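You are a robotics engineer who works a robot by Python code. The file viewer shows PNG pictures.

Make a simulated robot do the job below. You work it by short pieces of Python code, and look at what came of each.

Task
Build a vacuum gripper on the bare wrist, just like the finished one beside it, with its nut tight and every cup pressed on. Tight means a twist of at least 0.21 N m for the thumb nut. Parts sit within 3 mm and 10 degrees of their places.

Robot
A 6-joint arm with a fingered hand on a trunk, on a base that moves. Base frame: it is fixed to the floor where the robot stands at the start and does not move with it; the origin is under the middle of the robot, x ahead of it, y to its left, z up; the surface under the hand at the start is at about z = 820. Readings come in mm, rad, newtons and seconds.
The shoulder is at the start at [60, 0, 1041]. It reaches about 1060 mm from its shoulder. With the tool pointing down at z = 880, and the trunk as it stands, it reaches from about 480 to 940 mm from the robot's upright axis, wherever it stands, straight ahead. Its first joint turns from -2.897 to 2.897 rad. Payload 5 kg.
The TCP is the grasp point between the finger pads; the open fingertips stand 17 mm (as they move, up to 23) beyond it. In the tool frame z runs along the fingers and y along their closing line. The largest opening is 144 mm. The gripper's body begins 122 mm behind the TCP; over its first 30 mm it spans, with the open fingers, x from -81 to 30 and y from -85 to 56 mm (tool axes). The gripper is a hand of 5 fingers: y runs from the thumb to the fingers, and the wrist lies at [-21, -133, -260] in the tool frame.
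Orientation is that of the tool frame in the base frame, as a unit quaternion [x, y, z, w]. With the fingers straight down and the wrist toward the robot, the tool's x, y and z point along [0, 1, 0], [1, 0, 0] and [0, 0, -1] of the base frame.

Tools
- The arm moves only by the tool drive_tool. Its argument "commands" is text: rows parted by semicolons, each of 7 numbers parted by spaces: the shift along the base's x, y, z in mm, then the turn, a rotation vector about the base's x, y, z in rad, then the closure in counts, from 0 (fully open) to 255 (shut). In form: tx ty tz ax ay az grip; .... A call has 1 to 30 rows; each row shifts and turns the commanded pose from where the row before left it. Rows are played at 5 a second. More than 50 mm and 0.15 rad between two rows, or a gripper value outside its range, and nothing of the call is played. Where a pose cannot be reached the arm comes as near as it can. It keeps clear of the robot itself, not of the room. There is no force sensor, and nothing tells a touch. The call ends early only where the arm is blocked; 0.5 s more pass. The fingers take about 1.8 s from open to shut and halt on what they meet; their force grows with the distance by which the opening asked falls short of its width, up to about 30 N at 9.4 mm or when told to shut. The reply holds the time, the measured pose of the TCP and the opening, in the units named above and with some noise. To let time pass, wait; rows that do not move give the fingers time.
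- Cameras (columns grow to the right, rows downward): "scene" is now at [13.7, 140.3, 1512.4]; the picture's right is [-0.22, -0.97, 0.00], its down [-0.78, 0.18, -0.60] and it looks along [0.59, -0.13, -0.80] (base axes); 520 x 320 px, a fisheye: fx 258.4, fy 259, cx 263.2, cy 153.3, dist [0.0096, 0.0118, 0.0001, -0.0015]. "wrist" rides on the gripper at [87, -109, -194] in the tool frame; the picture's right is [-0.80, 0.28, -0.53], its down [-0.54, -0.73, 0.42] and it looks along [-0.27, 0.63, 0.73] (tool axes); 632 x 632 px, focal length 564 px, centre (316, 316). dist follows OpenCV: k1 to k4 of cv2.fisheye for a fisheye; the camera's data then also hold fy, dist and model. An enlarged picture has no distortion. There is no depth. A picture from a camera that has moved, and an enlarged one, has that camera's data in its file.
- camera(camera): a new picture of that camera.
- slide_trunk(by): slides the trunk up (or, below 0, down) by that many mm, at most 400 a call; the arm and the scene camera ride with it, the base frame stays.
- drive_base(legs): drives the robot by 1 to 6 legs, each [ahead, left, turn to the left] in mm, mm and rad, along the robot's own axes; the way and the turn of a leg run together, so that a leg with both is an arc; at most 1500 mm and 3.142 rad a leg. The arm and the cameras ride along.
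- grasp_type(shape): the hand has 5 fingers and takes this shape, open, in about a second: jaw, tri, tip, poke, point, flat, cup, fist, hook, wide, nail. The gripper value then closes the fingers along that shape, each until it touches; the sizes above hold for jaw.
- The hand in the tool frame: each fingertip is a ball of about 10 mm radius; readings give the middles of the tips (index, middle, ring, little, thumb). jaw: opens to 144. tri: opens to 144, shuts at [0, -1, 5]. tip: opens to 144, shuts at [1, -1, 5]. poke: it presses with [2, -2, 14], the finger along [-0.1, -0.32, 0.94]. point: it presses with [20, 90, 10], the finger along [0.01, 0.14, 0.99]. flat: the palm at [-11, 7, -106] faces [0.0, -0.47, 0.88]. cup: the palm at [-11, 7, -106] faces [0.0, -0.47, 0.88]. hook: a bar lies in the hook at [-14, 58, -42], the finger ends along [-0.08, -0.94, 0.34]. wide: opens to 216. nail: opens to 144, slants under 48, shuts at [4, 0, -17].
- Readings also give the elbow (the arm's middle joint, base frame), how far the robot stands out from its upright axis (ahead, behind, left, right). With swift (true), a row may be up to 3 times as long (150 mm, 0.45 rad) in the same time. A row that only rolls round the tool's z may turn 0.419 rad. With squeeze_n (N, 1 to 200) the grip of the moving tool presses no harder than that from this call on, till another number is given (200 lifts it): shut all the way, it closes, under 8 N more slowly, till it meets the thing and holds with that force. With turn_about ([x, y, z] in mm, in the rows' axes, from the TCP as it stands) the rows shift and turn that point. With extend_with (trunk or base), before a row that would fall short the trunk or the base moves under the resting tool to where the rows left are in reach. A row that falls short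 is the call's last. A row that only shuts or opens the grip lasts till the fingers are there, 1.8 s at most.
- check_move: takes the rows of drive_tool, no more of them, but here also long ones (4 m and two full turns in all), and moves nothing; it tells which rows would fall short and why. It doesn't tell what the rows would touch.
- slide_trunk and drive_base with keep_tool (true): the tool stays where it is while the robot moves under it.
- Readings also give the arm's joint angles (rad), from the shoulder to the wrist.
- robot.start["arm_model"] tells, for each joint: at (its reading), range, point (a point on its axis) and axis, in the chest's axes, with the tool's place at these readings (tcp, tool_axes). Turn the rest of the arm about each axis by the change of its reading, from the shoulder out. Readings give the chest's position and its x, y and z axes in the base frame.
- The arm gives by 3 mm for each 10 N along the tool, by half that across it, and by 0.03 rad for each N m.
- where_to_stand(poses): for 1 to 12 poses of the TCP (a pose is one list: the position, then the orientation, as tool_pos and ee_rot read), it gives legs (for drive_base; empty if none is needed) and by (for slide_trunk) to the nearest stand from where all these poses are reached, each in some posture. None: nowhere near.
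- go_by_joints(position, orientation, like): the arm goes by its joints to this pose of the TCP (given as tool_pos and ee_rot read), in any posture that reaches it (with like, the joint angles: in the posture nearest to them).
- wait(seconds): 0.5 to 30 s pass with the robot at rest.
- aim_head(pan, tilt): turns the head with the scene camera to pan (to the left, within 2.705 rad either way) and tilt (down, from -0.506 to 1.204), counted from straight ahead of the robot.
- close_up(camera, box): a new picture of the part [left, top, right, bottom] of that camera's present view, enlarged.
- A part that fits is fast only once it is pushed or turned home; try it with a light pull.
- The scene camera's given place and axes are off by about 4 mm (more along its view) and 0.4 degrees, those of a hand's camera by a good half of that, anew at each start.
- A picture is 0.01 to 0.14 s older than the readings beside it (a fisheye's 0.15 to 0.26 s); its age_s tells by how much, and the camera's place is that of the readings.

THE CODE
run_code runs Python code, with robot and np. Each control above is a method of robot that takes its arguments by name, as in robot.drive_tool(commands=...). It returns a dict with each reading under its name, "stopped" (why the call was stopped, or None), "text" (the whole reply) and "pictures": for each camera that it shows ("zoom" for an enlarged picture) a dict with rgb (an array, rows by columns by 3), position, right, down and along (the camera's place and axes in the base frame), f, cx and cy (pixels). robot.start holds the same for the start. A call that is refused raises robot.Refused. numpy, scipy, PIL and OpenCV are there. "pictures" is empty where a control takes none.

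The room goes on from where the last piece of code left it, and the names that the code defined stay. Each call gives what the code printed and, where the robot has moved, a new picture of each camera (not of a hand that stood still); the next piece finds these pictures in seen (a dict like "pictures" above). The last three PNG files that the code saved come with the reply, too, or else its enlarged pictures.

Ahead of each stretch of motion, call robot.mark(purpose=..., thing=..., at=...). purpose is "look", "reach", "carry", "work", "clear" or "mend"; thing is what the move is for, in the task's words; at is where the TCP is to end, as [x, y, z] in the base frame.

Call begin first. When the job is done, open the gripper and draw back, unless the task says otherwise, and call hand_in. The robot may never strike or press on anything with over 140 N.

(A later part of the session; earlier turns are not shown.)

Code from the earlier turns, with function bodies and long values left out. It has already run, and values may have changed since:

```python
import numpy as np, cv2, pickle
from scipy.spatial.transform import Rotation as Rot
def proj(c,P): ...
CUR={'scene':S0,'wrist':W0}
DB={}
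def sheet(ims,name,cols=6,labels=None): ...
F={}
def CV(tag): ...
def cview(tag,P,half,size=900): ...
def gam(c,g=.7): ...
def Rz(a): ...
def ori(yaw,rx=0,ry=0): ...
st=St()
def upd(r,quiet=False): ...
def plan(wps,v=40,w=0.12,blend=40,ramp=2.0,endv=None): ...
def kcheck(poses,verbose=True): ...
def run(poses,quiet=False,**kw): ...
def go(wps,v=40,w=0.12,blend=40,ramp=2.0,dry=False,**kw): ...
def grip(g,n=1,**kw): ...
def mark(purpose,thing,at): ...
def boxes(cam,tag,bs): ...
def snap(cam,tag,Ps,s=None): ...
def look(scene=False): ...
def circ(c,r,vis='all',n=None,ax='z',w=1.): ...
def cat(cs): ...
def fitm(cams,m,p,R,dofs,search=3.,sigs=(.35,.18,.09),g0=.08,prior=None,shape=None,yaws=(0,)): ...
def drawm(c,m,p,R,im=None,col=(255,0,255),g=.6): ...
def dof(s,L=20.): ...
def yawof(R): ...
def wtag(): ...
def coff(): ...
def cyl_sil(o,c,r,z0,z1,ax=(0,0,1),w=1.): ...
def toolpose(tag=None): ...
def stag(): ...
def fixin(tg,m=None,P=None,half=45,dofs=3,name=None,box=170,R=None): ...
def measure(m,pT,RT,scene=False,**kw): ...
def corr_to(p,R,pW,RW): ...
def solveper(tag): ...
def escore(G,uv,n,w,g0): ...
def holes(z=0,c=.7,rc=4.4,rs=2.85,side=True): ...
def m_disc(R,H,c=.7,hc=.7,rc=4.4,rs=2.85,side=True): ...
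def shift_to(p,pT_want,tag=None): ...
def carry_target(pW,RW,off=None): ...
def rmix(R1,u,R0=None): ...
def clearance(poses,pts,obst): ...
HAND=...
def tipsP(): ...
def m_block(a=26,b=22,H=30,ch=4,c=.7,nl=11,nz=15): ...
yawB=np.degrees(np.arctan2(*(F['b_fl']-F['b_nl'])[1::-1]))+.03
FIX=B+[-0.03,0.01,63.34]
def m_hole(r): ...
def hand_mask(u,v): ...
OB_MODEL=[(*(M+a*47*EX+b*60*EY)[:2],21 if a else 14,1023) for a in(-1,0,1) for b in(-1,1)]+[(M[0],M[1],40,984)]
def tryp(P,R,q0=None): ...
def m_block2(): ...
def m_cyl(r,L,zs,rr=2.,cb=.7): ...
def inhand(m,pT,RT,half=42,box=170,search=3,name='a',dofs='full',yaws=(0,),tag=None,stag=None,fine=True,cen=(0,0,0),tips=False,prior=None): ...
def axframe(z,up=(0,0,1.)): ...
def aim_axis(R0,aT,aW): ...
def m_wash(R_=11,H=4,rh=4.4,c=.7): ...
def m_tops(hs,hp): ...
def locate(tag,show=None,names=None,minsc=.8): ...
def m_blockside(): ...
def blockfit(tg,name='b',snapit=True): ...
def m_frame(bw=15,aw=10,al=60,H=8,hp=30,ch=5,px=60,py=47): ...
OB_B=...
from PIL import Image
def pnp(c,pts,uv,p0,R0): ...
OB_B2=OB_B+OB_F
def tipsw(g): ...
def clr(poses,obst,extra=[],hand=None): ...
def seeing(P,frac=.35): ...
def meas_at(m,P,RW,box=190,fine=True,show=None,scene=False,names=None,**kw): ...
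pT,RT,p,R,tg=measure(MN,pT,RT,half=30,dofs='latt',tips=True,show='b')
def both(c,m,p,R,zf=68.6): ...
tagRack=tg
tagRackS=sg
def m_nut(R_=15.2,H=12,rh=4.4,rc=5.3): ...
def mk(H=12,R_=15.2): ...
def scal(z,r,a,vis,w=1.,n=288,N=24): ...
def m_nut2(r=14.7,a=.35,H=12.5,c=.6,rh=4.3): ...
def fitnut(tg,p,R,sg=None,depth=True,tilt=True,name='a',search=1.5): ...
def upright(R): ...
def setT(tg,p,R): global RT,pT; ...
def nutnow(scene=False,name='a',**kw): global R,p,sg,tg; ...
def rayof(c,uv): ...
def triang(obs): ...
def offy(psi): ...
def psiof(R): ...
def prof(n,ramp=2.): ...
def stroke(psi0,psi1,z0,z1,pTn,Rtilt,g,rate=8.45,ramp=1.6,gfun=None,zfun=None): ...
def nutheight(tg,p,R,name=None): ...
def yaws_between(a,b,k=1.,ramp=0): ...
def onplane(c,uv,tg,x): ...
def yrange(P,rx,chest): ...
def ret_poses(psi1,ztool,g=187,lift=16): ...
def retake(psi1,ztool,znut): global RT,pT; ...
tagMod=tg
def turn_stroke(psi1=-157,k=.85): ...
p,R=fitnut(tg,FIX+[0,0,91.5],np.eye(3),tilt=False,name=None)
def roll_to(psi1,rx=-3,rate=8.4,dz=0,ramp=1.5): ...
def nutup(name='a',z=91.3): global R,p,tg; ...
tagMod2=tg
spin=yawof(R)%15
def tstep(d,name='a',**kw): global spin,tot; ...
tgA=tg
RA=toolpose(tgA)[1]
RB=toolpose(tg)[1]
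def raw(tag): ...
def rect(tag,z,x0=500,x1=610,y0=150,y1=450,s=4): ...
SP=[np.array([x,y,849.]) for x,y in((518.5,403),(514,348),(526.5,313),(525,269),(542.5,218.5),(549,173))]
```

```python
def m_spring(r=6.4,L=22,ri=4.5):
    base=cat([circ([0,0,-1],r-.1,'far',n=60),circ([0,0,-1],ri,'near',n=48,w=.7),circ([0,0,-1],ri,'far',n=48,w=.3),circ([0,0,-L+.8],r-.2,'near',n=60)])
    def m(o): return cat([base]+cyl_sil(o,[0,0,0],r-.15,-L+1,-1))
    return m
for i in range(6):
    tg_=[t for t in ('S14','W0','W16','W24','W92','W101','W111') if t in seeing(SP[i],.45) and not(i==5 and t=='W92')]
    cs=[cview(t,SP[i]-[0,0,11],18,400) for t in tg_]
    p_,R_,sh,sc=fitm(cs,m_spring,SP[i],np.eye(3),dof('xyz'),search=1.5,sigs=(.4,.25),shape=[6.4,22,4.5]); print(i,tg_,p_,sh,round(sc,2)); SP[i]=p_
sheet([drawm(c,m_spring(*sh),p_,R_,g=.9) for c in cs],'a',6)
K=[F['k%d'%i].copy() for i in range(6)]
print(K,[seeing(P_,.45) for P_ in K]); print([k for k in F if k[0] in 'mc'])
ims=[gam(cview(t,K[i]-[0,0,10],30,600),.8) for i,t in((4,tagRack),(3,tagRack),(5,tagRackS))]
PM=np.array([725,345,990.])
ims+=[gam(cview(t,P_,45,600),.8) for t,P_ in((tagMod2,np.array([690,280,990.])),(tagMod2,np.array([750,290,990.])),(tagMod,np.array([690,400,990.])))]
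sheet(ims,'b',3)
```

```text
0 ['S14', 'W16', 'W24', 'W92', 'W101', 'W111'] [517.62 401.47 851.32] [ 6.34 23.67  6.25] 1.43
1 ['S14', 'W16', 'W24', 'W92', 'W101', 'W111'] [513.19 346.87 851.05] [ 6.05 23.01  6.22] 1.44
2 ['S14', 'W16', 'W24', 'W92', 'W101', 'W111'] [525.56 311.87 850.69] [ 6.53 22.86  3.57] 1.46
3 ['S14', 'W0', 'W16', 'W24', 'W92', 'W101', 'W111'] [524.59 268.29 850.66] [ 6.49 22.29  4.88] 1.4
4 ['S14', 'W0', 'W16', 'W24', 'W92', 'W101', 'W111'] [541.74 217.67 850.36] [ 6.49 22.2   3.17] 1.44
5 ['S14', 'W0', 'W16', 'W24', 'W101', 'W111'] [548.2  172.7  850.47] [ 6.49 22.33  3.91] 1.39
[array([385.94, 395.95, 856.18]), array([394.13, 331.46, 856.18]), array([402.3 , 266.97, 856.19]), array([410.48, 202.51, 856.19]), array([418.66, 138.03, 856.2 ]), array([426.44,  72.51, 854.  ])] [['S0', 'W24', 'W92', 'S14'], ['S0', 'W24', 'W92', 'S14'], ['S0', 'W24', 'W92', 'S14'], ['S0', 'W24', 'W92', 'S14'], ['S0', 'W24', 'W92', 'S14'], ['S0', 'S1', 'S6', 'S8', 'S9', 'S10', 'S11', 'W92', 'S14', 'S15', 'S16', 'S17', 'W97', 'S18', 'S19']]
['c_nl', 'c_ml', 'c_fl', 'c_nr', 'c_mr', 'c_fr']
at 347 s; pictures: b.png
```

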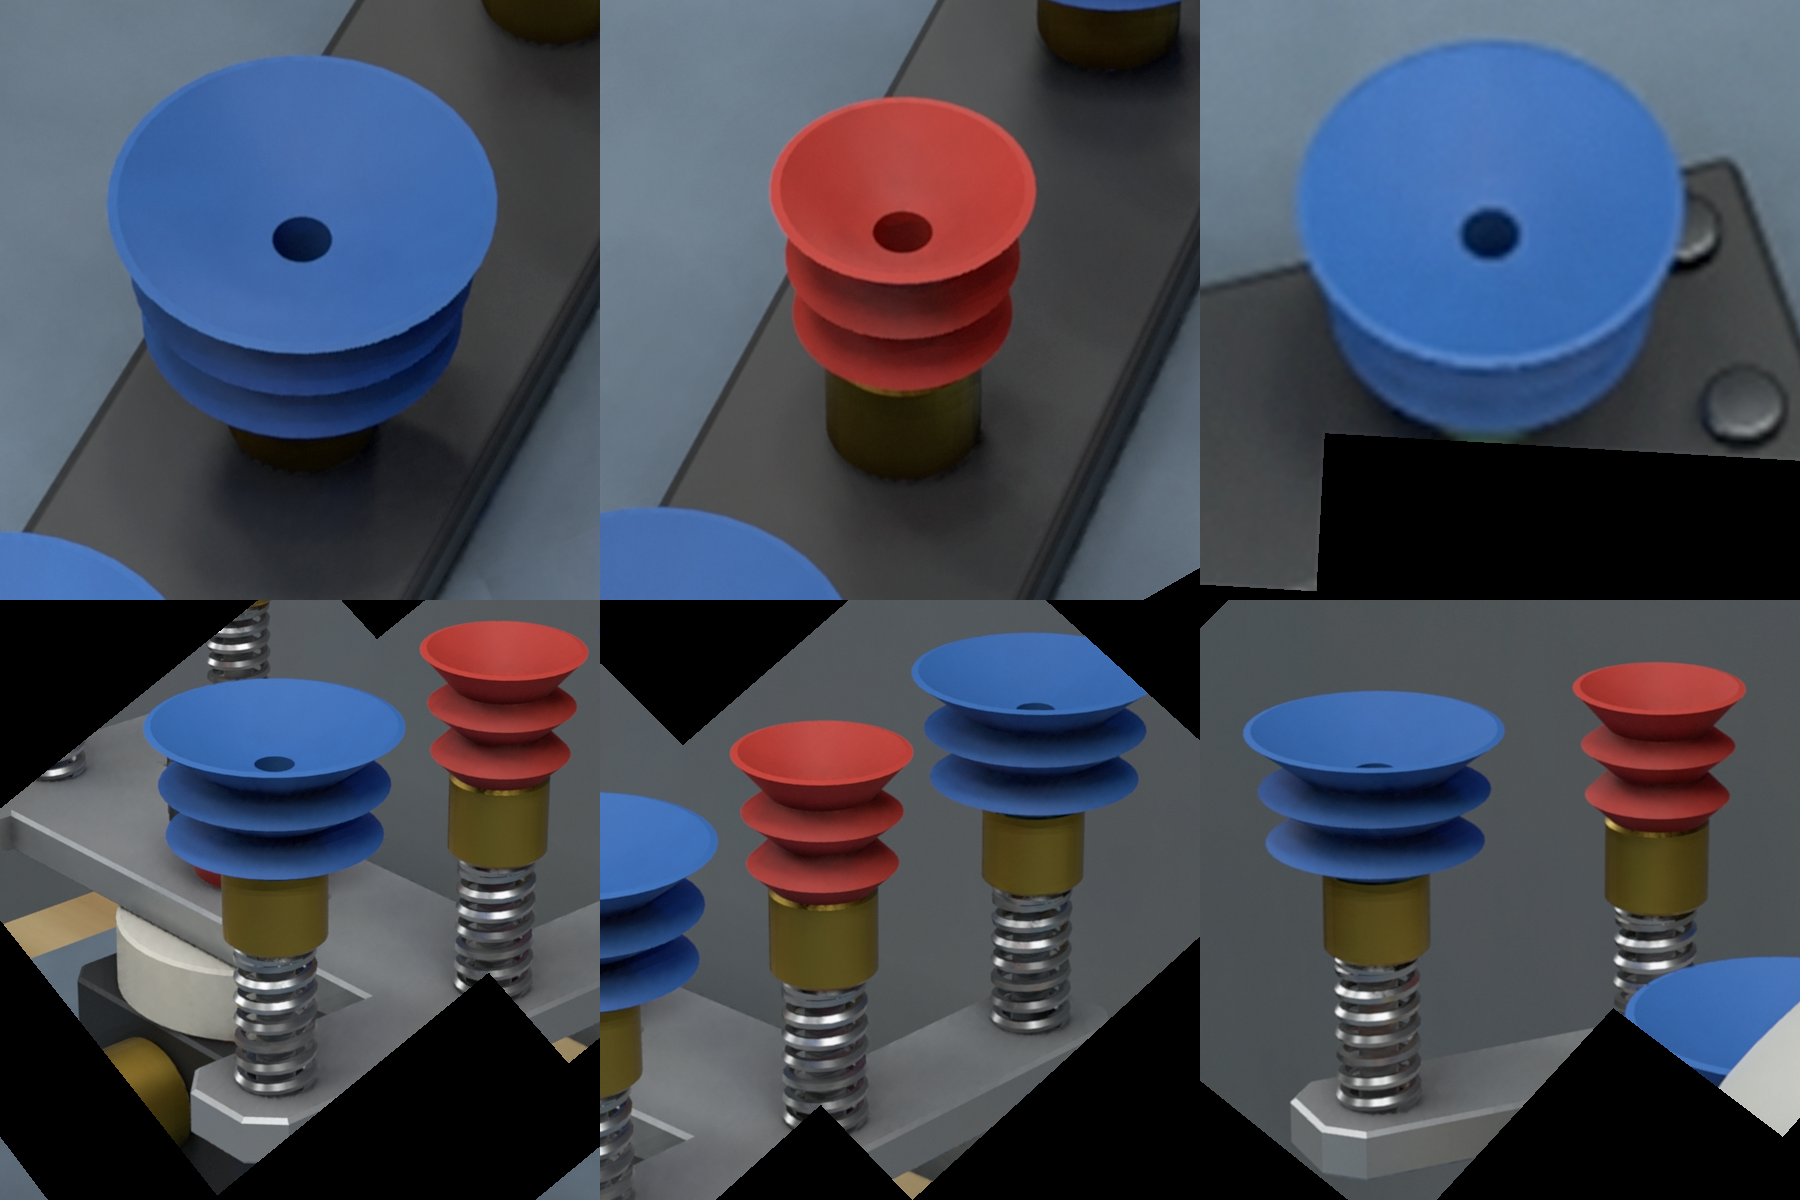

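```python
look(); tg=wtag(); snap('wrist',tg,[FIX+[0,0,70]],520); boxes('wrist',tg,[(110,410,106),(190,515,106),(62,489,106),(187,415,106),(255,465,106),(240,579,106)]); locate(tg)
def mfr(hp=37,H=7.5): return m_frame(18,11,59,H,hp,5)
cs=[cview(t,FIX+[0,0,80],100,1400) for t in (tg,'W111')]
pFr,RFr,sh,sc=fitm(cs,mfr,FIX+[0,0,68.5],Rz(yawB+90),dof('xyzc'),search=0,sigs=(.35,.2),shape=[37,7.5]); print(pFr-FIX,yawof(RFr)-90,sh,sc)
sheet([cv2.resize(drawm(c,mfr(*sh),pFr,RFr),(950,950),interpolation=cv2.INTER_AREA) for c in cs],'a')
PEG=[np.array(v) for v in((507.5,389.5),(513,346),(519,302.5),(524.5,258),(530,214),(535,170.5))]
def handtip(w):
    h=w/2; L=[]
    for A,B,r1,r2 in(((1,h+10,5.5),(2,h+22,-16),10.5,12),((2,h+22,-16),(3,h+33,-49),12,13),((0,-h-10,4),(0,-h-23.5,-24),11.5,13.5),((0,-h-23.5,-24),(0,-h-38,-62),13.5,15)):
        for u in(0,.33,.67,1): L.append((*(np.array(A)*(1-u)+np.array(B)*u),r1+(r2-r1)*u))
    L+=[(1,h+9,13,6),(0,-h-9,12,6)]
    return L+[p_ for p_ in HAND if p_[2]<-80 or p_[0]<-5]
OB_CUPS=[(*K[i][:2],20 if i not in(1,3) else 13,865) for i in range(6)]
for i in range(5,-1,-1):
    ob=OB_B2+OB_MODEL+OB_CUPS+[(*SP[j][:2],6.5,851) for j in range(i)]; pg=[(*P_,2.5,837.5) for P_ in PEG]
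    print(i,[(psi,float(clearance([(SP[i]+[0,0,-.5],ori(psi),0)],handtip(25),ob)[0]),float(clearance([(SP[i]+[0,0,-.5],ori(psi),0)],handtip(13),pg)[0])) for psi in(-75,-65,-55,-45,-35,-25)])
```

```text
W122 located by ['b_fl', 'b_fr'] per [-0.37  0.28 -0.31 -0.6  -0.68  0.05] chi2 1.4
[-0.1   0.34 69.05] 6.485908121838463 [37.13  7.98] 0.710029695686444
5 [(-75, 1.0, 8.1), (-65, 3.1, 6.4), (-55, 6.4, 4.6), (-45, 10.5, 2.7), (-35, 5.0, 1.0), (-25, -2.6, -0.6)]
4 [(-75, 7.8, 8.8), (-65, 8.1, 7.2), (-55, 10.0, 5.5), (-45, 13.3, 3.8), (-35, 17.1, 2.1), (-25, 21.5, 0.5)]
3 [(-75, 1.3, -1.8), (-65, 4.7, -0.8), (-55, 8.9, 0.4), (-45, 13.4, 1.8), (-35, 18.0, 3.3), (-25, 22.2, 4.8)]
2 [(-75, -6.2, 2.5), (-65, -6.1, 4.2), (-55, -4.1, 5.9), (-45, -0.5, 7.5), (-35, 3.8, 8.1), (-25, 8.3, 6.6)]
1 [(-75, 12.3, 4.8), (-65, 15.8, 4.9), (-55, 19.8, 5.0), (-45, 24.3, 5.1), (-35, 28.9, 5.2), (-25, 33.5, 5.3)]
0 [(-75, 66.9, 4.9), (-65, 70.5, 7.0), (-55, 75.9, 9.1), (-45, 77.2, 11.0), (-35, 71.4, 9.8), (-25, 66.6, 7.9)]
at 347 s; pictures: a.png
```

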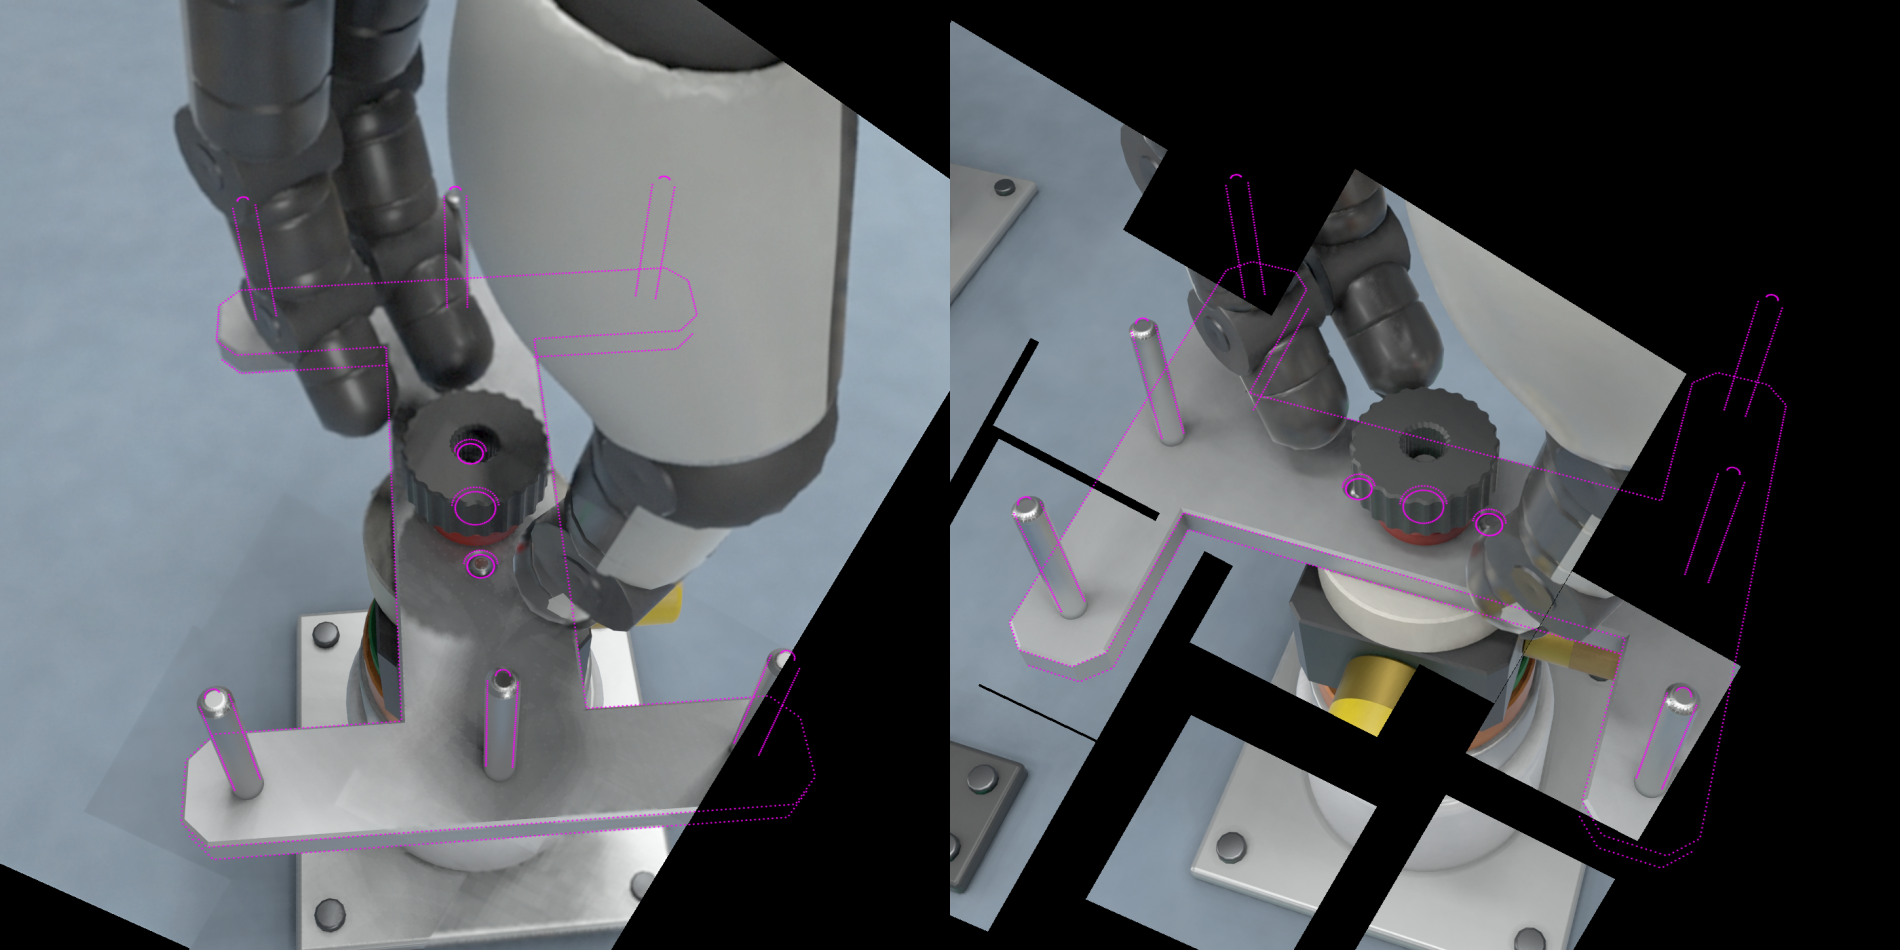

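```python
FX,FY=RFr@np.array([0,-1.,0]),RFr@np.array([1.,0,0]); ZF=pFr[2]
POSTS={(i,j):pFr+47*i*FX+60*j*FY+[0,0,37.1] for i in(-1,0,1) for j in(-1,1)}
OB_P=[(*P_[:2],3,P_[2]) for P_ in POSTS.values()]
OB_F=[(*(pFr+a*FX+60*j*FY)[:2],12,ZF) for a in np.linspace(-48,48,9) for j in(-1,1)]+[(*(pFr+a*FY)[:2],19,ZF) for a in np.linspace(-45,45,7)]+[(*FIX[:2],15.5,FIX[2]+91)]
OB_B2=OB_B+OB_P+OB_F
for k_,P_ in POSTS.items():
    print(k_,P_,[(psi,float(clearance([(P_+[0,0,-14.5],ori(psi),0)],handtip(25),[o for o in OB_P if np.hypot(o[0]-P_[0],o[1]-P_[1])>1]+OB_F[-1:])[0])) for psi in(-70,-60,-47,-40,-28)])
mark('clear','thumb nut',FIX+[0,0,133])
r=go([(st.cp+[0,0,43],ori(-50),187)],v=18,ramp=1.5)
r=robot.grasp_type(shape='tip'); st.g=0; upd(r)
def clrt(poses,obst,extra=[]):
    out=[clearance([ps],handtip(144*(1-ps[2]/255) if ps[2]<250 else 13)+extra,obst) for ps in poses]; k=int(np.argmin([o[0] for o in out])); print('clear',[float(o[0]) for o in out],'| worst',k,out[k][3:]); return out[k][0]
OFF=np.array([1.2,2.0,-1.3])
i=5; Rs=ori(-47); hov=SP[i]+[0,0,11]-Rs@np.array([.5,-.5,0])+OFF
wps=[(np.r_[hov[:2]+[12,-25],1022],Rs,150),(np.r_[hov[:2]+[-3,6],960],Rs,208),(np.r_[hov[:2]+[-2,4],900],Rs,208),(hov,Rs,208)]
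poses=plan(wps,v=[35,30,25,18],blend=[30,25,20]); clrt(poses,OB_B2+OB_MODEL+OB_CUPS+[(*SP[j][:2],6.5,851) for j in range(i)]); kcheck(poses)
```

```text
(-1, -1) [573.94 -35.3  996.64] [(-70, 32.7), (-60, 28.5), (-47, 21.4), (-40, 17.2), (-28, 10.0)]
(-1, 1) [560.39  83.93 996.64] [(-70, 22.8), (-60, 20.3), (-47, 19.3), (-40, 17.2), (-28, 10.0)]
(0, -1) [620.64 -29.99 996.64] [(-70, 7.3), (-60, 9.7), (-47, 14.3), (-40, 17.2), (-28, 10.0)]
(0, 1) [607.09  89.24 996.64] [(-70, 7.8), (-60, 10.9), (-47, 16.3), (-40, 17.2), (-28, 10.0)]
(1, -1) [667.34 -24.68 996.64] [(-70, 24.1), (-60, 21.4), (-47, 19.9), (-40, 18.3), (-28, 11.7)]
(1, 1) [653.78  94.55 996.64] [(-70, 31.1), (-60, 28.7), (-47, 22.1), (-40, 18.3), (-28, 11.7)]
t 348.2 stopped None | pos [ 611.6   27.8 1024.6] err [-2.97 -3.68  1.61] rot err mrad [ 0.   -0.    2.31] | w 36.8 g 187
  tips [[12.3, 29.1, 5.9], [-13.0, 29.0, 5.9], [0.1, -31.0, 3.7]] q [-0.25  0.07  0.    1.85 -1.02  1.2   1.1 ] chest z 1040.8
t 349.1 stopped None | pos [ 611.7   27.7 1024.3] err [-2.87 -3.78  1.31] rot err mrad [ 0.   -0.    2.31] | w 129.0 g 0
  tips [[0.7, 80.5, 4.0], [-13.5, -5.9, -60.8], [0.0, -81.9, 4.0]] q [-0.25  0.07  0.    1.85 -1.02  1.2   1.11] chest z 1040.9
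clear [7.9, 25.4, 23.3, 6.5, 25.2, 36.0, 34.2, 31.3, 23.6, 20.0, 18.2, 11.6, 10.5] | worst 3 ('obst', 10, 'pt', (1, 47.4, 13, 6))
rows 13 min joint margin 0.52 max dq 0.08 unreached 0 end q [-0.59  0.28  0.    2.04 -1.14  1.07  1.7 ]
at 349 s; pictures: scene, wrist
```

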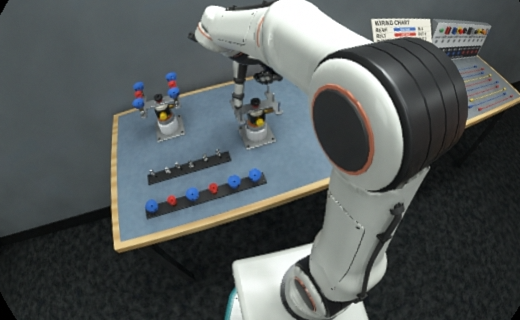

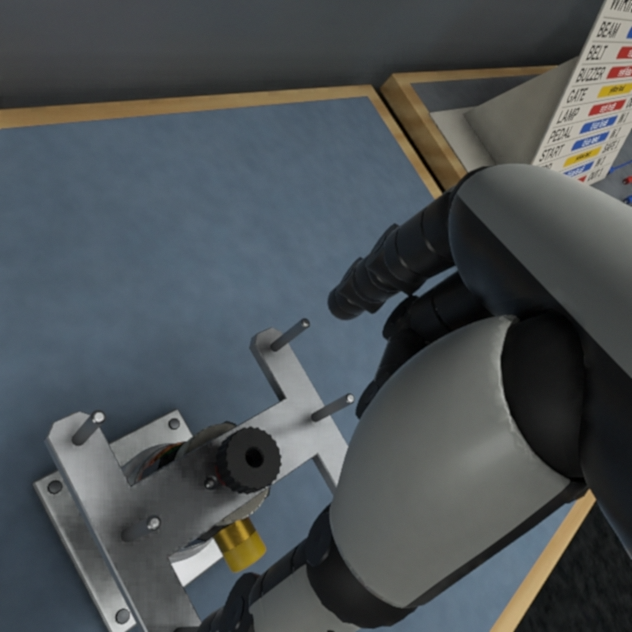

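```python
look(); tg=wtag(); tagP1=tg; boxes('wrist',tg,[(90,425,106),(140,527,106),(290,333,106),(335,405,106),(250,455,106),(55,487,106),(174,423,106),(122,579,106)]); locate(tg)
wps=[(np.r_[hov[:2]+[10,-20],1030],Rs,208),(np.r_[hov[:2]+[-3,6],960],Rs,208),(np.r_[hov[:2]+[-2,4],900],Rs,208),(hov,Rs,208)]
poses=[(a,b,208) for a,b,g in plan(wps,v=[32,28,25,18],blend=[30,25,20])]
clrt([(a,b,min(208,int(k*25))) for k,(a,b,g) in enumerate(poses)],OB_B2+OB_MODEL+OB_CUPS+[(*SP[j][:2],6.5,851) for j in range(i)]); assert kcheck(poses)
mark('reach','spring',SP[i])
r=run(poses)
MS=m_spring(6.5,22.4,4.6)
look()
pT,RT,p,R,tg=meas_at(MS,SP[i],np.eye(3),half=30,dofs='lat',tips=True,cen=(0,0,-8))
print(st.tips[[0,4]])
```

```text
W123 located by ['b_fl', 'b_nl', 'b_fr'] per [-0.56  0.1  -0.98 -0.44 -1.79 -0.34] chi2 6.3
clear [7.8, 26.3, 26.4, 19.1, 15.4, 27.7, 33.1, 34.8, 31.3, 23.4, 20.0, 18.1, 11.6, 10.5] | worst 0 ('obst', 11, 'pt', (1, 81.0, 13, 6))
rows 14 min joint margin 0.52 max dq 0.07 unreached 0 end q [-0.59  0.28  0.    2.04 -1.14  1.07  1.7 ]
t 356.0 stopped None | pos [545.7 168.9 859. ] err [-3.68 -5.09 -1.17] rot err mrad [1.86 0.73 3.09] | w 25.0 g 208
  tips [[0.5, 22.9, 6.1], [-12.1, -5.2, -67.2], [0.1, -24.6, 4.2]] q [-0.58  0.26  0.    2.07 -1.14  1.05  1.7 ] chest z 1040.9
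W124 located by ['b_fl'] per [-0.25  0.15  0.02 -0.24 -0.41 -0.05] chi2 0.4
W124 tool [545.94 169.81 858.66] | part [547.95 172.85 850.36] yaw 0.00 axis [-0. -0.  1.] score 1.39 | in tool [ 3.56 -0.82  8.29] turned deg [ 0. -0.  0.]
[[  0.5  22.9   6.1]
 [  0.1 -24.6   4.2]]
at 356 s; pictures: scene, wrist, a.png
```

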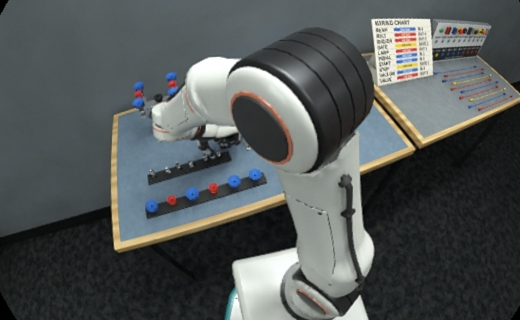

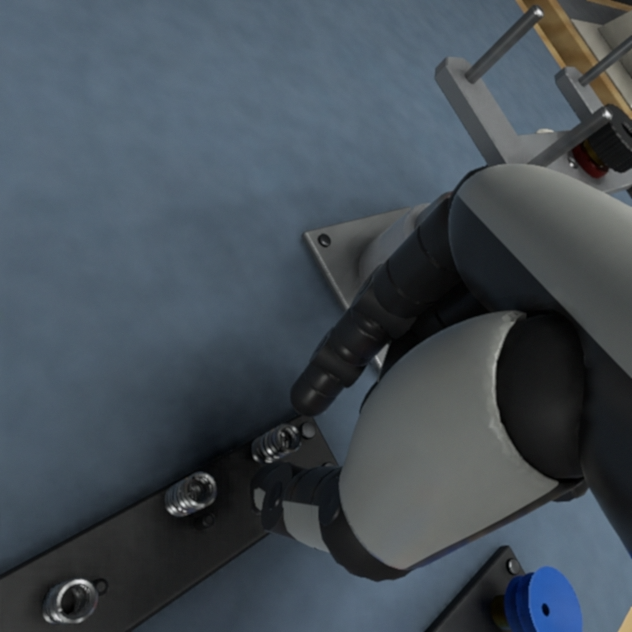

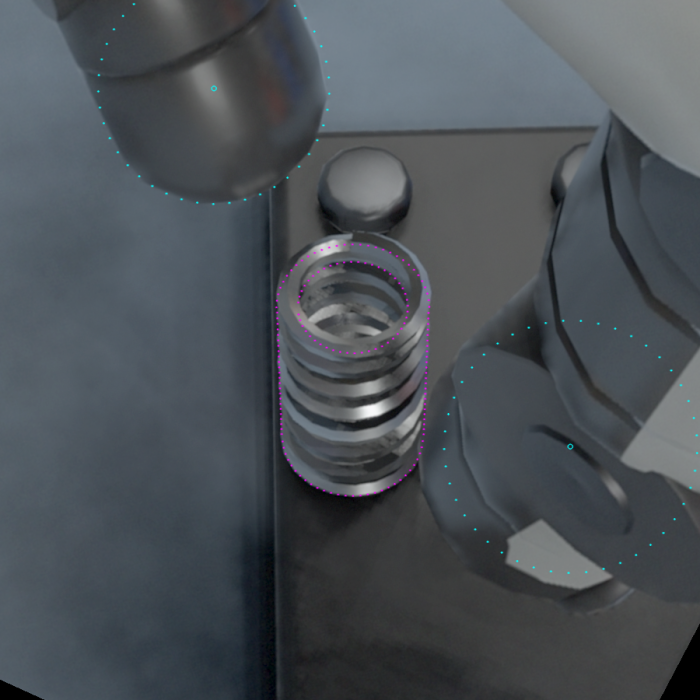

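```python
cs=[cview(t,SP[5]-[0,0,11],18,500) for t in (tg,'W101','W111','W0')]
p_,R_,sh,sc=fitm(cs,m_spring,SP[5]+[0,0,1],np.eye(3),dof('xyz'),search=.5,sigs=(.3,.2),shape=[6.5,23.5,4.9]); print(p_,sh,sc)
sheet([drawm(c,m_spring(*sh),p_,R_,g=.9) for c in cs],'b',4)
MS=m_spring(6.5,23.5,4.9)
for P_ in SP: P_[2]=851.4
tp,tR=toolpose(tg); pT,RT,p,R,_=inhand(MS,tR.T@(SP[i]-tp),tR.T,tag=tg,half=30,dofs='lat',name=None,cen=(0,0,-8))
cp=shift_to(p,[.3,-.8,-1],tg); print(cp-st.cp)
r=go([(cp,None,208)],v=4,ramp=1)
look()
pT,RT,p,R,tg=meas_at(MS,SP[i],np.eye(3),half=30,dofs='lat',tips=True,cen=(0,0,-8))
```

```text
[548.06 172.85 851.96] [ 6.39 24.12  4.61] 1.5329640944335274
W124 tool [545.94 169.81 858.66] | part [547.94 172.81 851.31] yaw 0.00 axis [-0. -0.  1.] score 1.47 | in tool [ 3.54 -0.79  7.34] turned deg [ 0. -0.  0.]
[ 2.33  2.21 -8.35]
t 357.1 stopped None | pos [548.3 172.7 852.5] err [-3.41 -3.5   0.68] rot err mrad [-1.46  3.72  3.09] | w 25.0 g 208
  tips [[0.5, 22.9, 6.1], [-12.1, -5.2, -67.2], [0.1, -24.6, 4.2]] q [-0.59  0.28  0.    2.06 -1.14  1.04  1.72] chest z 1040.9
W125 located by ['b_fl'] per [-0.03  0.88  0.12 -1.44 -0.06  0.04] chi2 3.5
W125 tool [548.87 172.75 852.  ] | part [548.42 172.88 851.29] yaw 0.00 axis [ 0. -0.  1.] score 1.38 | in tool [-0.25 -0.4   0.71] turned deg [-0. -0. -0.]
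at 357 s; pictures: scene, wrist, b.png, a.png
```

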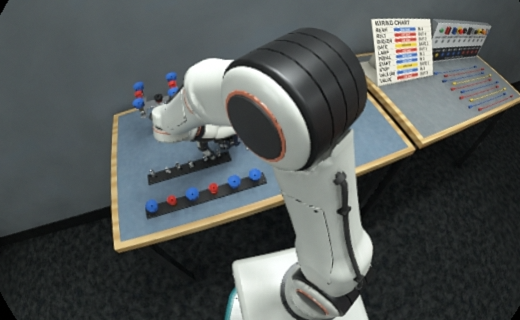

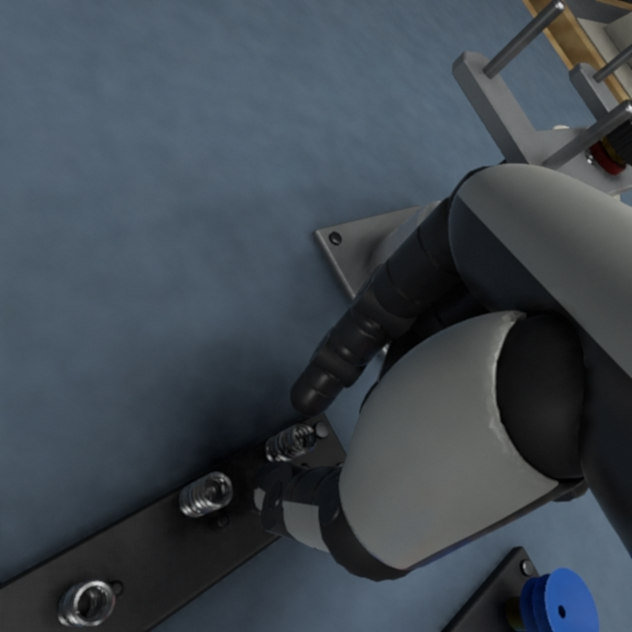

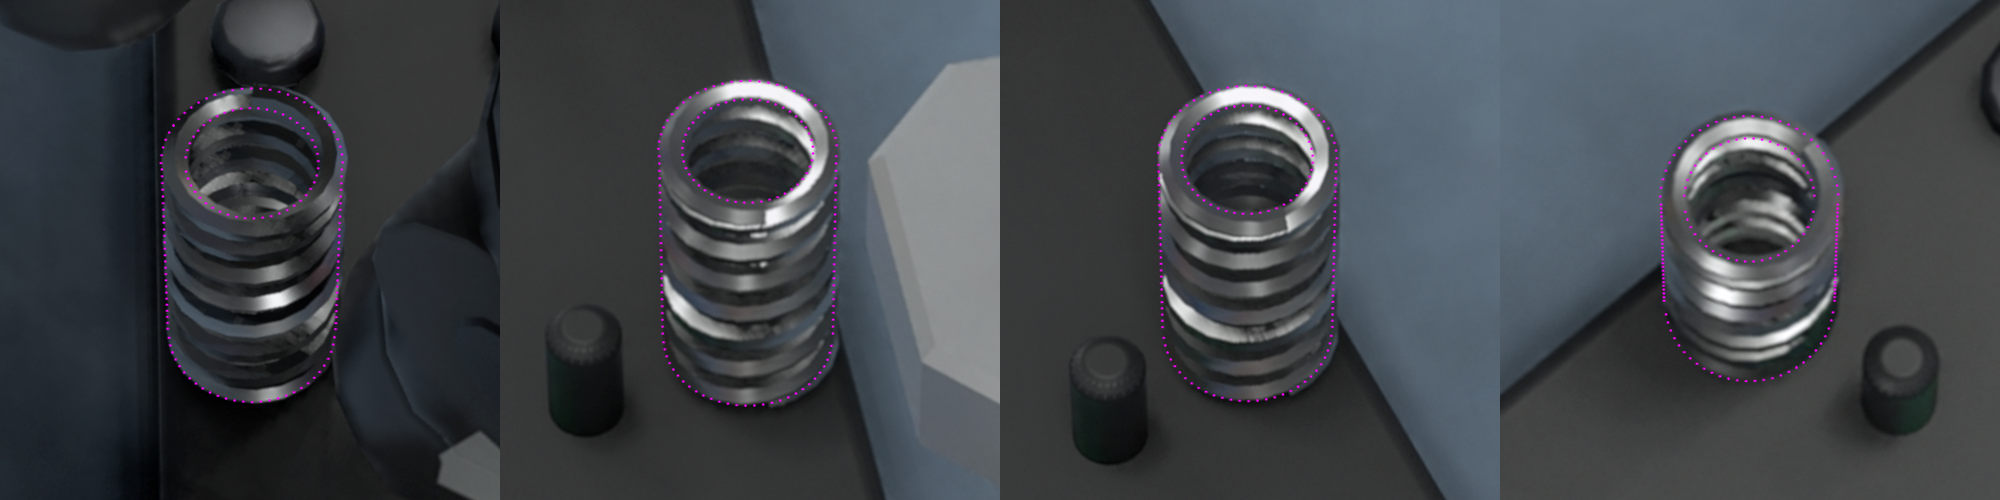

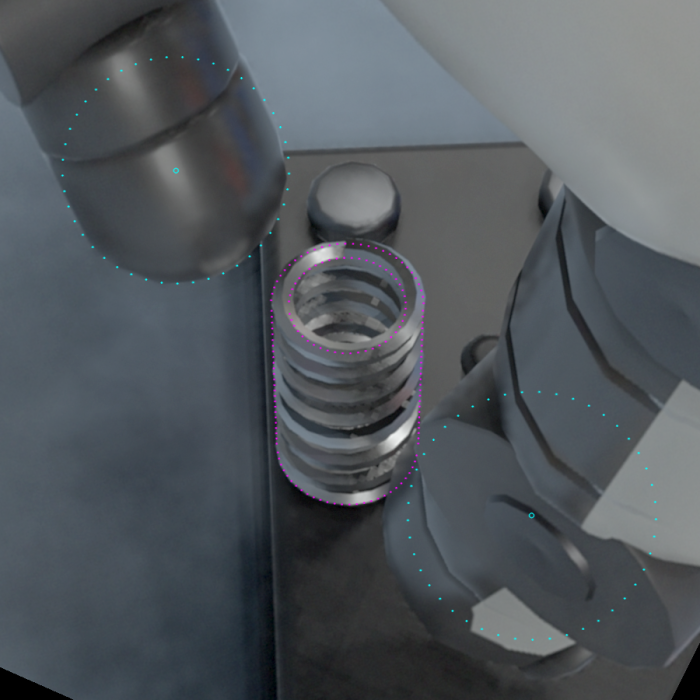

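```python
MS=m_spring(6.45,24.05,4.65)
for P_ in SP: P_[2]=852.0
r=grip(255,1,squeeze_n=4)
look()
pT,RT,p,R,tg=meas_at(MS,SP[i],np.eye(3),half=30,dofs='latt',tips=True,cen=(0,0,-8))
print(st.tips[[0,4]],st.w)
```

```text
t 358.4 stopped None | pos [548.2 172.3 852.4] err [-3.51 -3.9   0.58] rot err mrad [-1.46  3.72  3.09] | w 8.7 g 255
  tips [[1.5, 13.8, 6.6], [-11.9, -4.7, -73.4], [-0.4, -15.5, 3.5]] q [-0.59  0.28  0.    2.06 -1.15  1.04  1.72] chest z 1040.8
W126 located by ['b_fl'] per [-0.05  0.84  0.11 -1.36 -0.1   0.03] chi2 3.1
W126 tool [548.83 172.41 851.98] | part [548.32 172.72 851.99] yaw -0.00 axis [0. 0. 1.] score 1.15 | in tool [-0.16 -0.58 -0.01] turned deg [ 0.09 -0.11 -0.  ]
[[  1.5  13.8   6.6]
 [ -0.4 -15.5   3.5]] 8.7
at 358 s; pictures: scene, wrist, a.png
```

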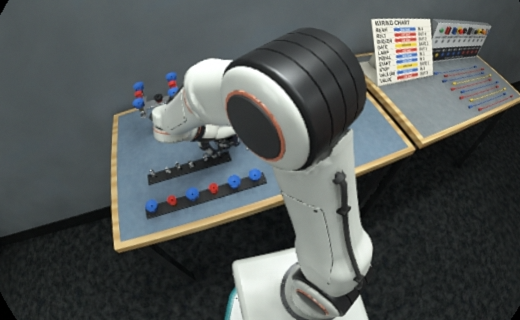

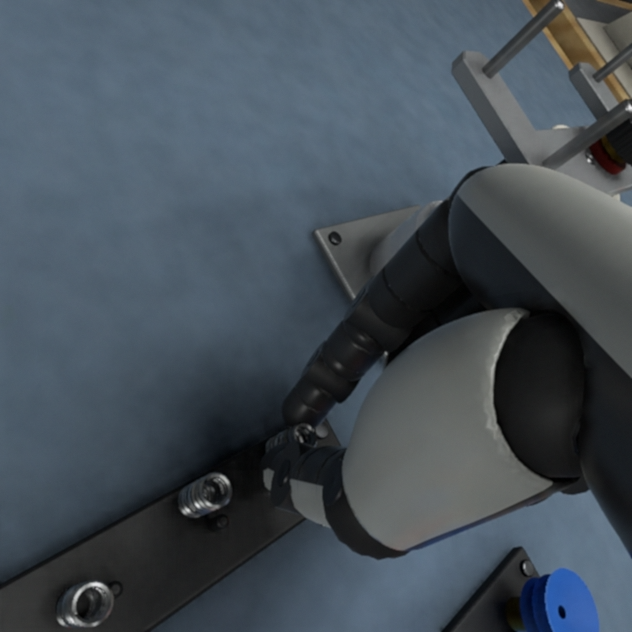

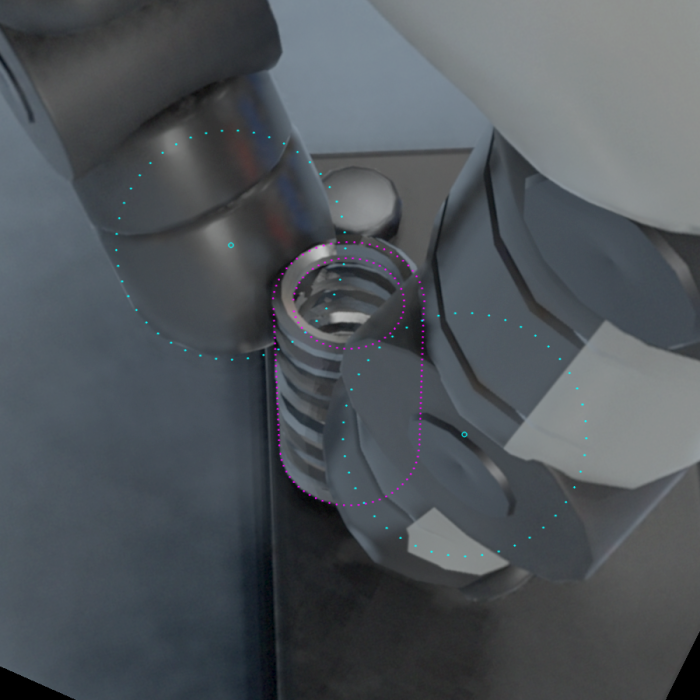

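```python
def carry_to(PW,Rt,zc,ob,L=24,v=40,lift=25,rad=7):
    """PW: where the held part's top centre is to hover; zc: tool height for crossing"""
    cp=PW-Rt@pT+OFF; p0=st.cp.copy(); d=cp-p0; dist=np.hypot(*d[:2]); e=np.r_[d[:2]/dist,0]
    mid=np.r_[p0[:2],zc-35]+e*max(0,min(dist-170,140))*.75
    wps=[(p0+[0,0,lift],None,255),(mid,rmix(Rt,.5),255),(np.r_[cp[:2],zc]-e*min(60,dist*.45),Rt,255),(np.r_[cp[:2],zc-3],Rt,255),(cp,Rt,255)]
    poses=plan(wps,v=[14,v,v,28,8],w=.12,blend=[12,45,30,8],ramp=1.5)
    ex=[(pT[0],pT[1],pT[2]+z,rad) for z in np.linspace(rad,L-rad,3)]
    return poses,ex
Pk=POSTS[(1,-1)]
poses,ex=carry_to(Pk+[0,0,30],ori(-47),1038,None)
clrt(poses,OB_B2+OB_MODEL+OB_CUPS+[(*SP[j][:2],6.5,852) for j in range(i)],ex); kcheck(poses)
print(np.array([a for a,b,g in poses]).round(0).tolist())
```

```text
clear [10.0, 14.5, 13.6, 11.0, 10.9, 15.0, 1.6, 1.8, 26.7, 33.5, 22.4, 13.7, 7.2, 4.7] | worst 6 ('obst', 10, 'pt', (np.float64(1.0), np.float64(16.5), np.float64(5.5), 10.5))
rows 14 min joint margin 0.53 max dq 0.11 unreached 0 end q [-0.12  0.19  0.    1.71 -0.95  1.1   0.96]
[[552.0, 176.0, 856.0], [552.0, 176.0, 868.0], [554.0, 172.0, 889.0], [561.0, 161.0, 925.0], [567.0, 150.0, 960.0], [576.0, 135.0, 990.0], [590.0, 112.0, 1010.0], [608.0, 81.0, 1021.0], [626.0, 50.0, 1031.0], [642.0, 22.0, 1037.0], [656.0, -1.0, 1036.0], [668.0, -22.0, 1034.0], [669.0, -23.0, 1028.0], [669.0, -23.0, 1025.0]]
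at 358 s; pictures: none, as the robot has not moved
```

```python
def dense(poses,k=3,p0=None,R0=None):
    out=[]; a,Ra=(st.cp if p0 is None else p0),(st.cR if R0 is None else R0)
    for b,Rb,g in poses:
        for j in range(1,k+1): out.append((a+(b-a)*j/k,Ra if j<k/2 else Rb,g))
        a,Ra=b,Rb
    return out
def minclear(poses,pts,obst,skip0=0,skip1=0):
    D=dense(poses); pe=poses[-1][0]; P=np.array(pts,float); O=np.array(obst,float); best=1e9
    for p_,R_,g in D:
        if np.linalg.norm(p_-st.cp)<skip0 or np.linalg.norm(p_-pe)<skip1: continue
        W=p_-OFF+P[:,:3]@R_.T
        dh=np.maximum(np.hypot(W[:,None,0]-O[None,:,0],W[:,None,1]-O[None,:,1])-O[None,:,2],0); dv=np.maximum(W[:,None,2]-O[None,:,3],0)
        best=min(best,(np.hypot(dh,dv)-P[:,3:4]).min())
    return round(float(best),1)
def carry_to(cp,Rt,zc,ob,pts,lift=22,v=42,need=10,g=255):
    p0=st.cp.copy(); d=np.r_[(cp-p0)[:2],0]
    for f in(.8,.7,.6,.5,.4,.3,.2,.1,0.03,0):
        wps=[(p0+[0,0,lift],None,g),(np.r_[p0[:2],zc+4]+f*d,rmix(Rt,.7),g),(np.r_[cp[:2],zc],Rt,g),(cp,Rt,g)]
        poses=plan(wps,v=[16,v,v*.85,9],w=.12,blend=[14,50,10],ramp=1.5)
        c=minclear(poses,pts,ob,skip0=lift+25,skip1=12)
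        if c>=need: break
    print('f',f,'clear',c,'at the ends',minclear(poses,pts,ob)); assert c>=need-3 and kcheck(poses); return poses
def obs_spr(i): return OB_B2+OB_MODEL+OB_CUPS+[(*SP[j][:2],6.5,852) for j in range(i)]
def held(L,rad): return [(pT[0],pT[1],pT[2]+z,rad) for z in np.linspace(rad*.7,L-rad*.7,3)]
OFF=np.array([2.2,2.8,-0.8])
Rt=ori(-47); cp=Pk+[0,0,30]-Rt@pT+OFF
poses=carry_to(cp,Rt,1038,obs_spr(i),handtip(13)+held(24,7))
mark('carry','spring',Pk+[0,0,-13])
r=run(poses)
look()
pT,RT,p,R,tg=measure(MS,pT,RT,half=36,dofs='latt',tips=True,cen=(0,0,-14),show='b')
print('bottom - post',p-24*R[:,2]-Pk)
snap('wrist',tg,[Pk]); c=cview(tg,Pk+[0,0,5],40,900); sheet([drawm(c,MS,p,R,drawm(c,mfr(37.1,8),pFr,RFr))],'c')
```

```text
f 0.1 clear 11.7 at the ends 3.9
rows 15 min joint margin 0.53 max dq 0.11 unreached 0 end q [-0.12  0.19  0.    1.7  -0.95  1.1   0.96]
t 361.8 stopped None | pos [ 669.6  -27.4 1025.2] err [-0.45 -5.2  -0.63] rot err mrad [0.4  4.45 3.09] | w 6.6 g 255
  tips [[1.5, 13.8, 6.6], [-12.1, -3.8, -78.5], [0.0, -16.2, 4.5]] q [-0.11  0.18  0.    1.71 -0.94  1.09  0.94] chest z 1040.8
W127 located by ['b_fr'] per [-0.33  0.75 -0.4  -1.57 -0.81 -0.21] chi2 4.2
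W127 tool [ 669.31  -26.86 1024.26] | part [ 668.6   -26.52 1024.25] yaw 0.10 axis [-0.04  0.    1.  ] score 1.12 | in tool [-0.28 -0.73  0.02] turned deg [-1.95  1.69  0.  ]
bottom - post [ 2.22 -1.89  3.62]
at 362 s; pictures: scene, wrist, b.png, a.png, c.png
```

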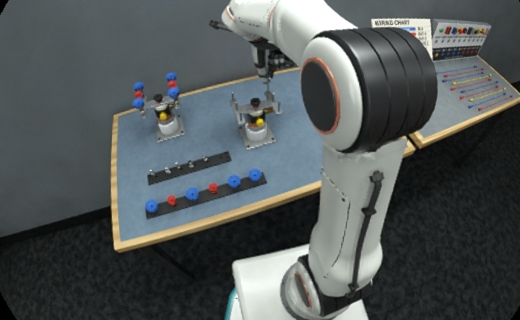

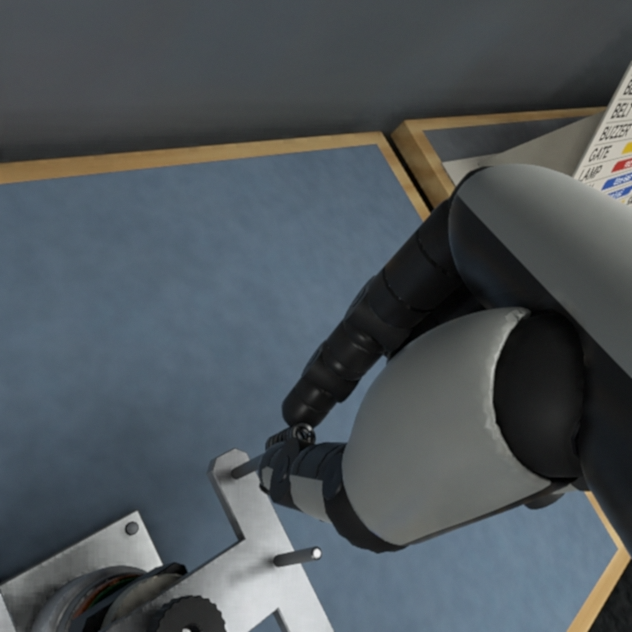

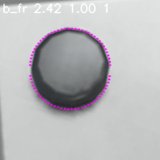

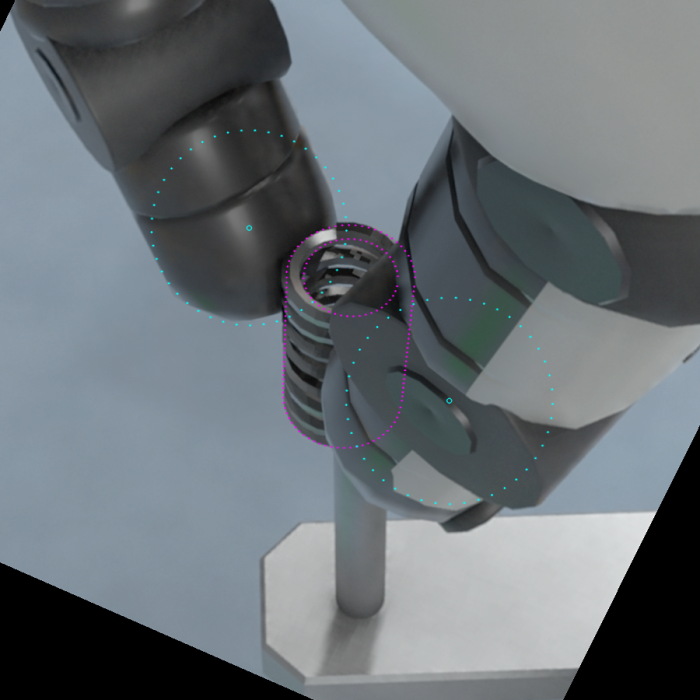

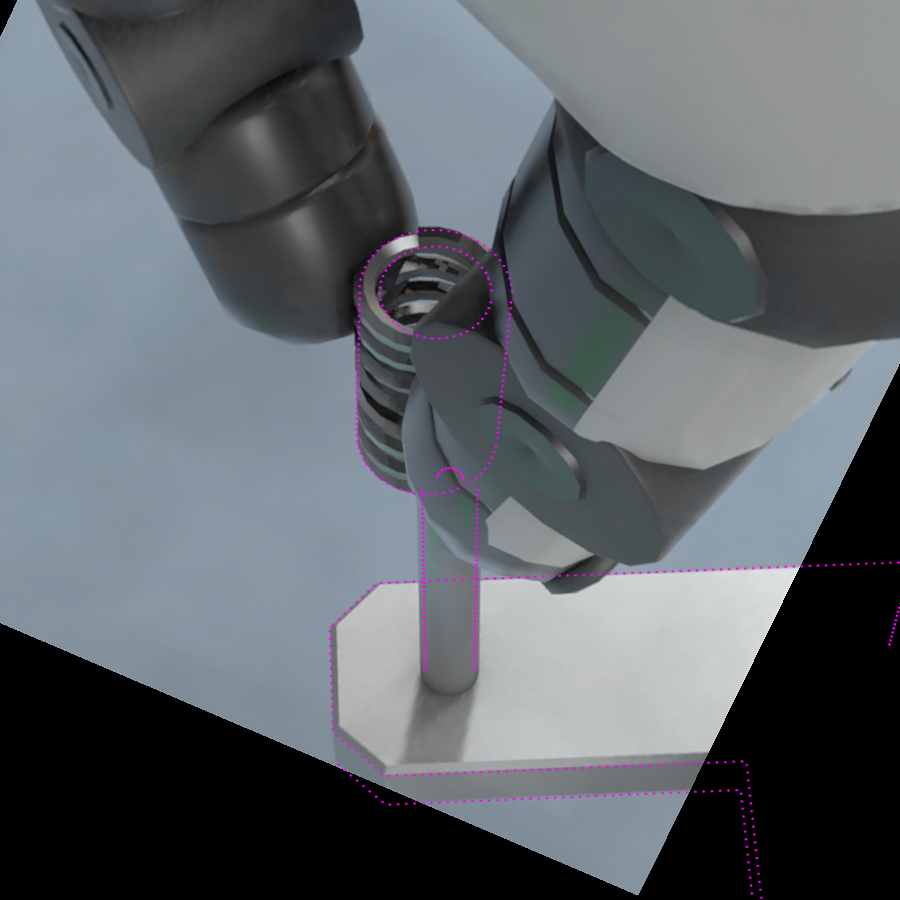

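```python
e=Pk-(p-17*R[:,2]); e[2]=0
r=go([(st.cp+e*.85+[0,0,-1],None,255),(st.cp+e*.85+[0,0,-13],None,255)],v=[2.5,5],ramp=1,blend=1.5)
look()
pT,RT,p,R,tg=measure(MS,pT,RT,half=36,dofs='latt',tips=True,cen=(0,0,-14))
print('bottom - post',p-24*R[:,2]-Pk)
```

```text
t 363.3 stopped None | pos [ 667.2  -24.6 1012.8] err [-1.2  -3.99 -0.03] rot err mrad [-1.46  3.72  3.09] | w 4.7 g 255
  tips [[1.4, 11.0, 6.5], [-11.6, -3.9, -77.5], [-0.3, -12.3, 3.9]] q [-0.11  0.19  0.    1.74 -0.94  1.06  0.98] chest z 1040.8
W128 located by ['b_fr'] per [-0.29 -0.24 -0.    0.41 -0.49  0.31] chi2 0.7
W128 tool [ 666.64  -24.36 1012.68] | part [ 667.06  -24.37 1012.95] yaw 0.16 axis [ 0.01 -0.05  1.  ] score 0.95 | in tool [ 0.3   0.29 -0.28] turned deg [ 4.25 -0.34 -0.12]
bottom - post [-0.61  1.45 -7.66]
at 363 s; pictures: scene, wrist, a.png
```

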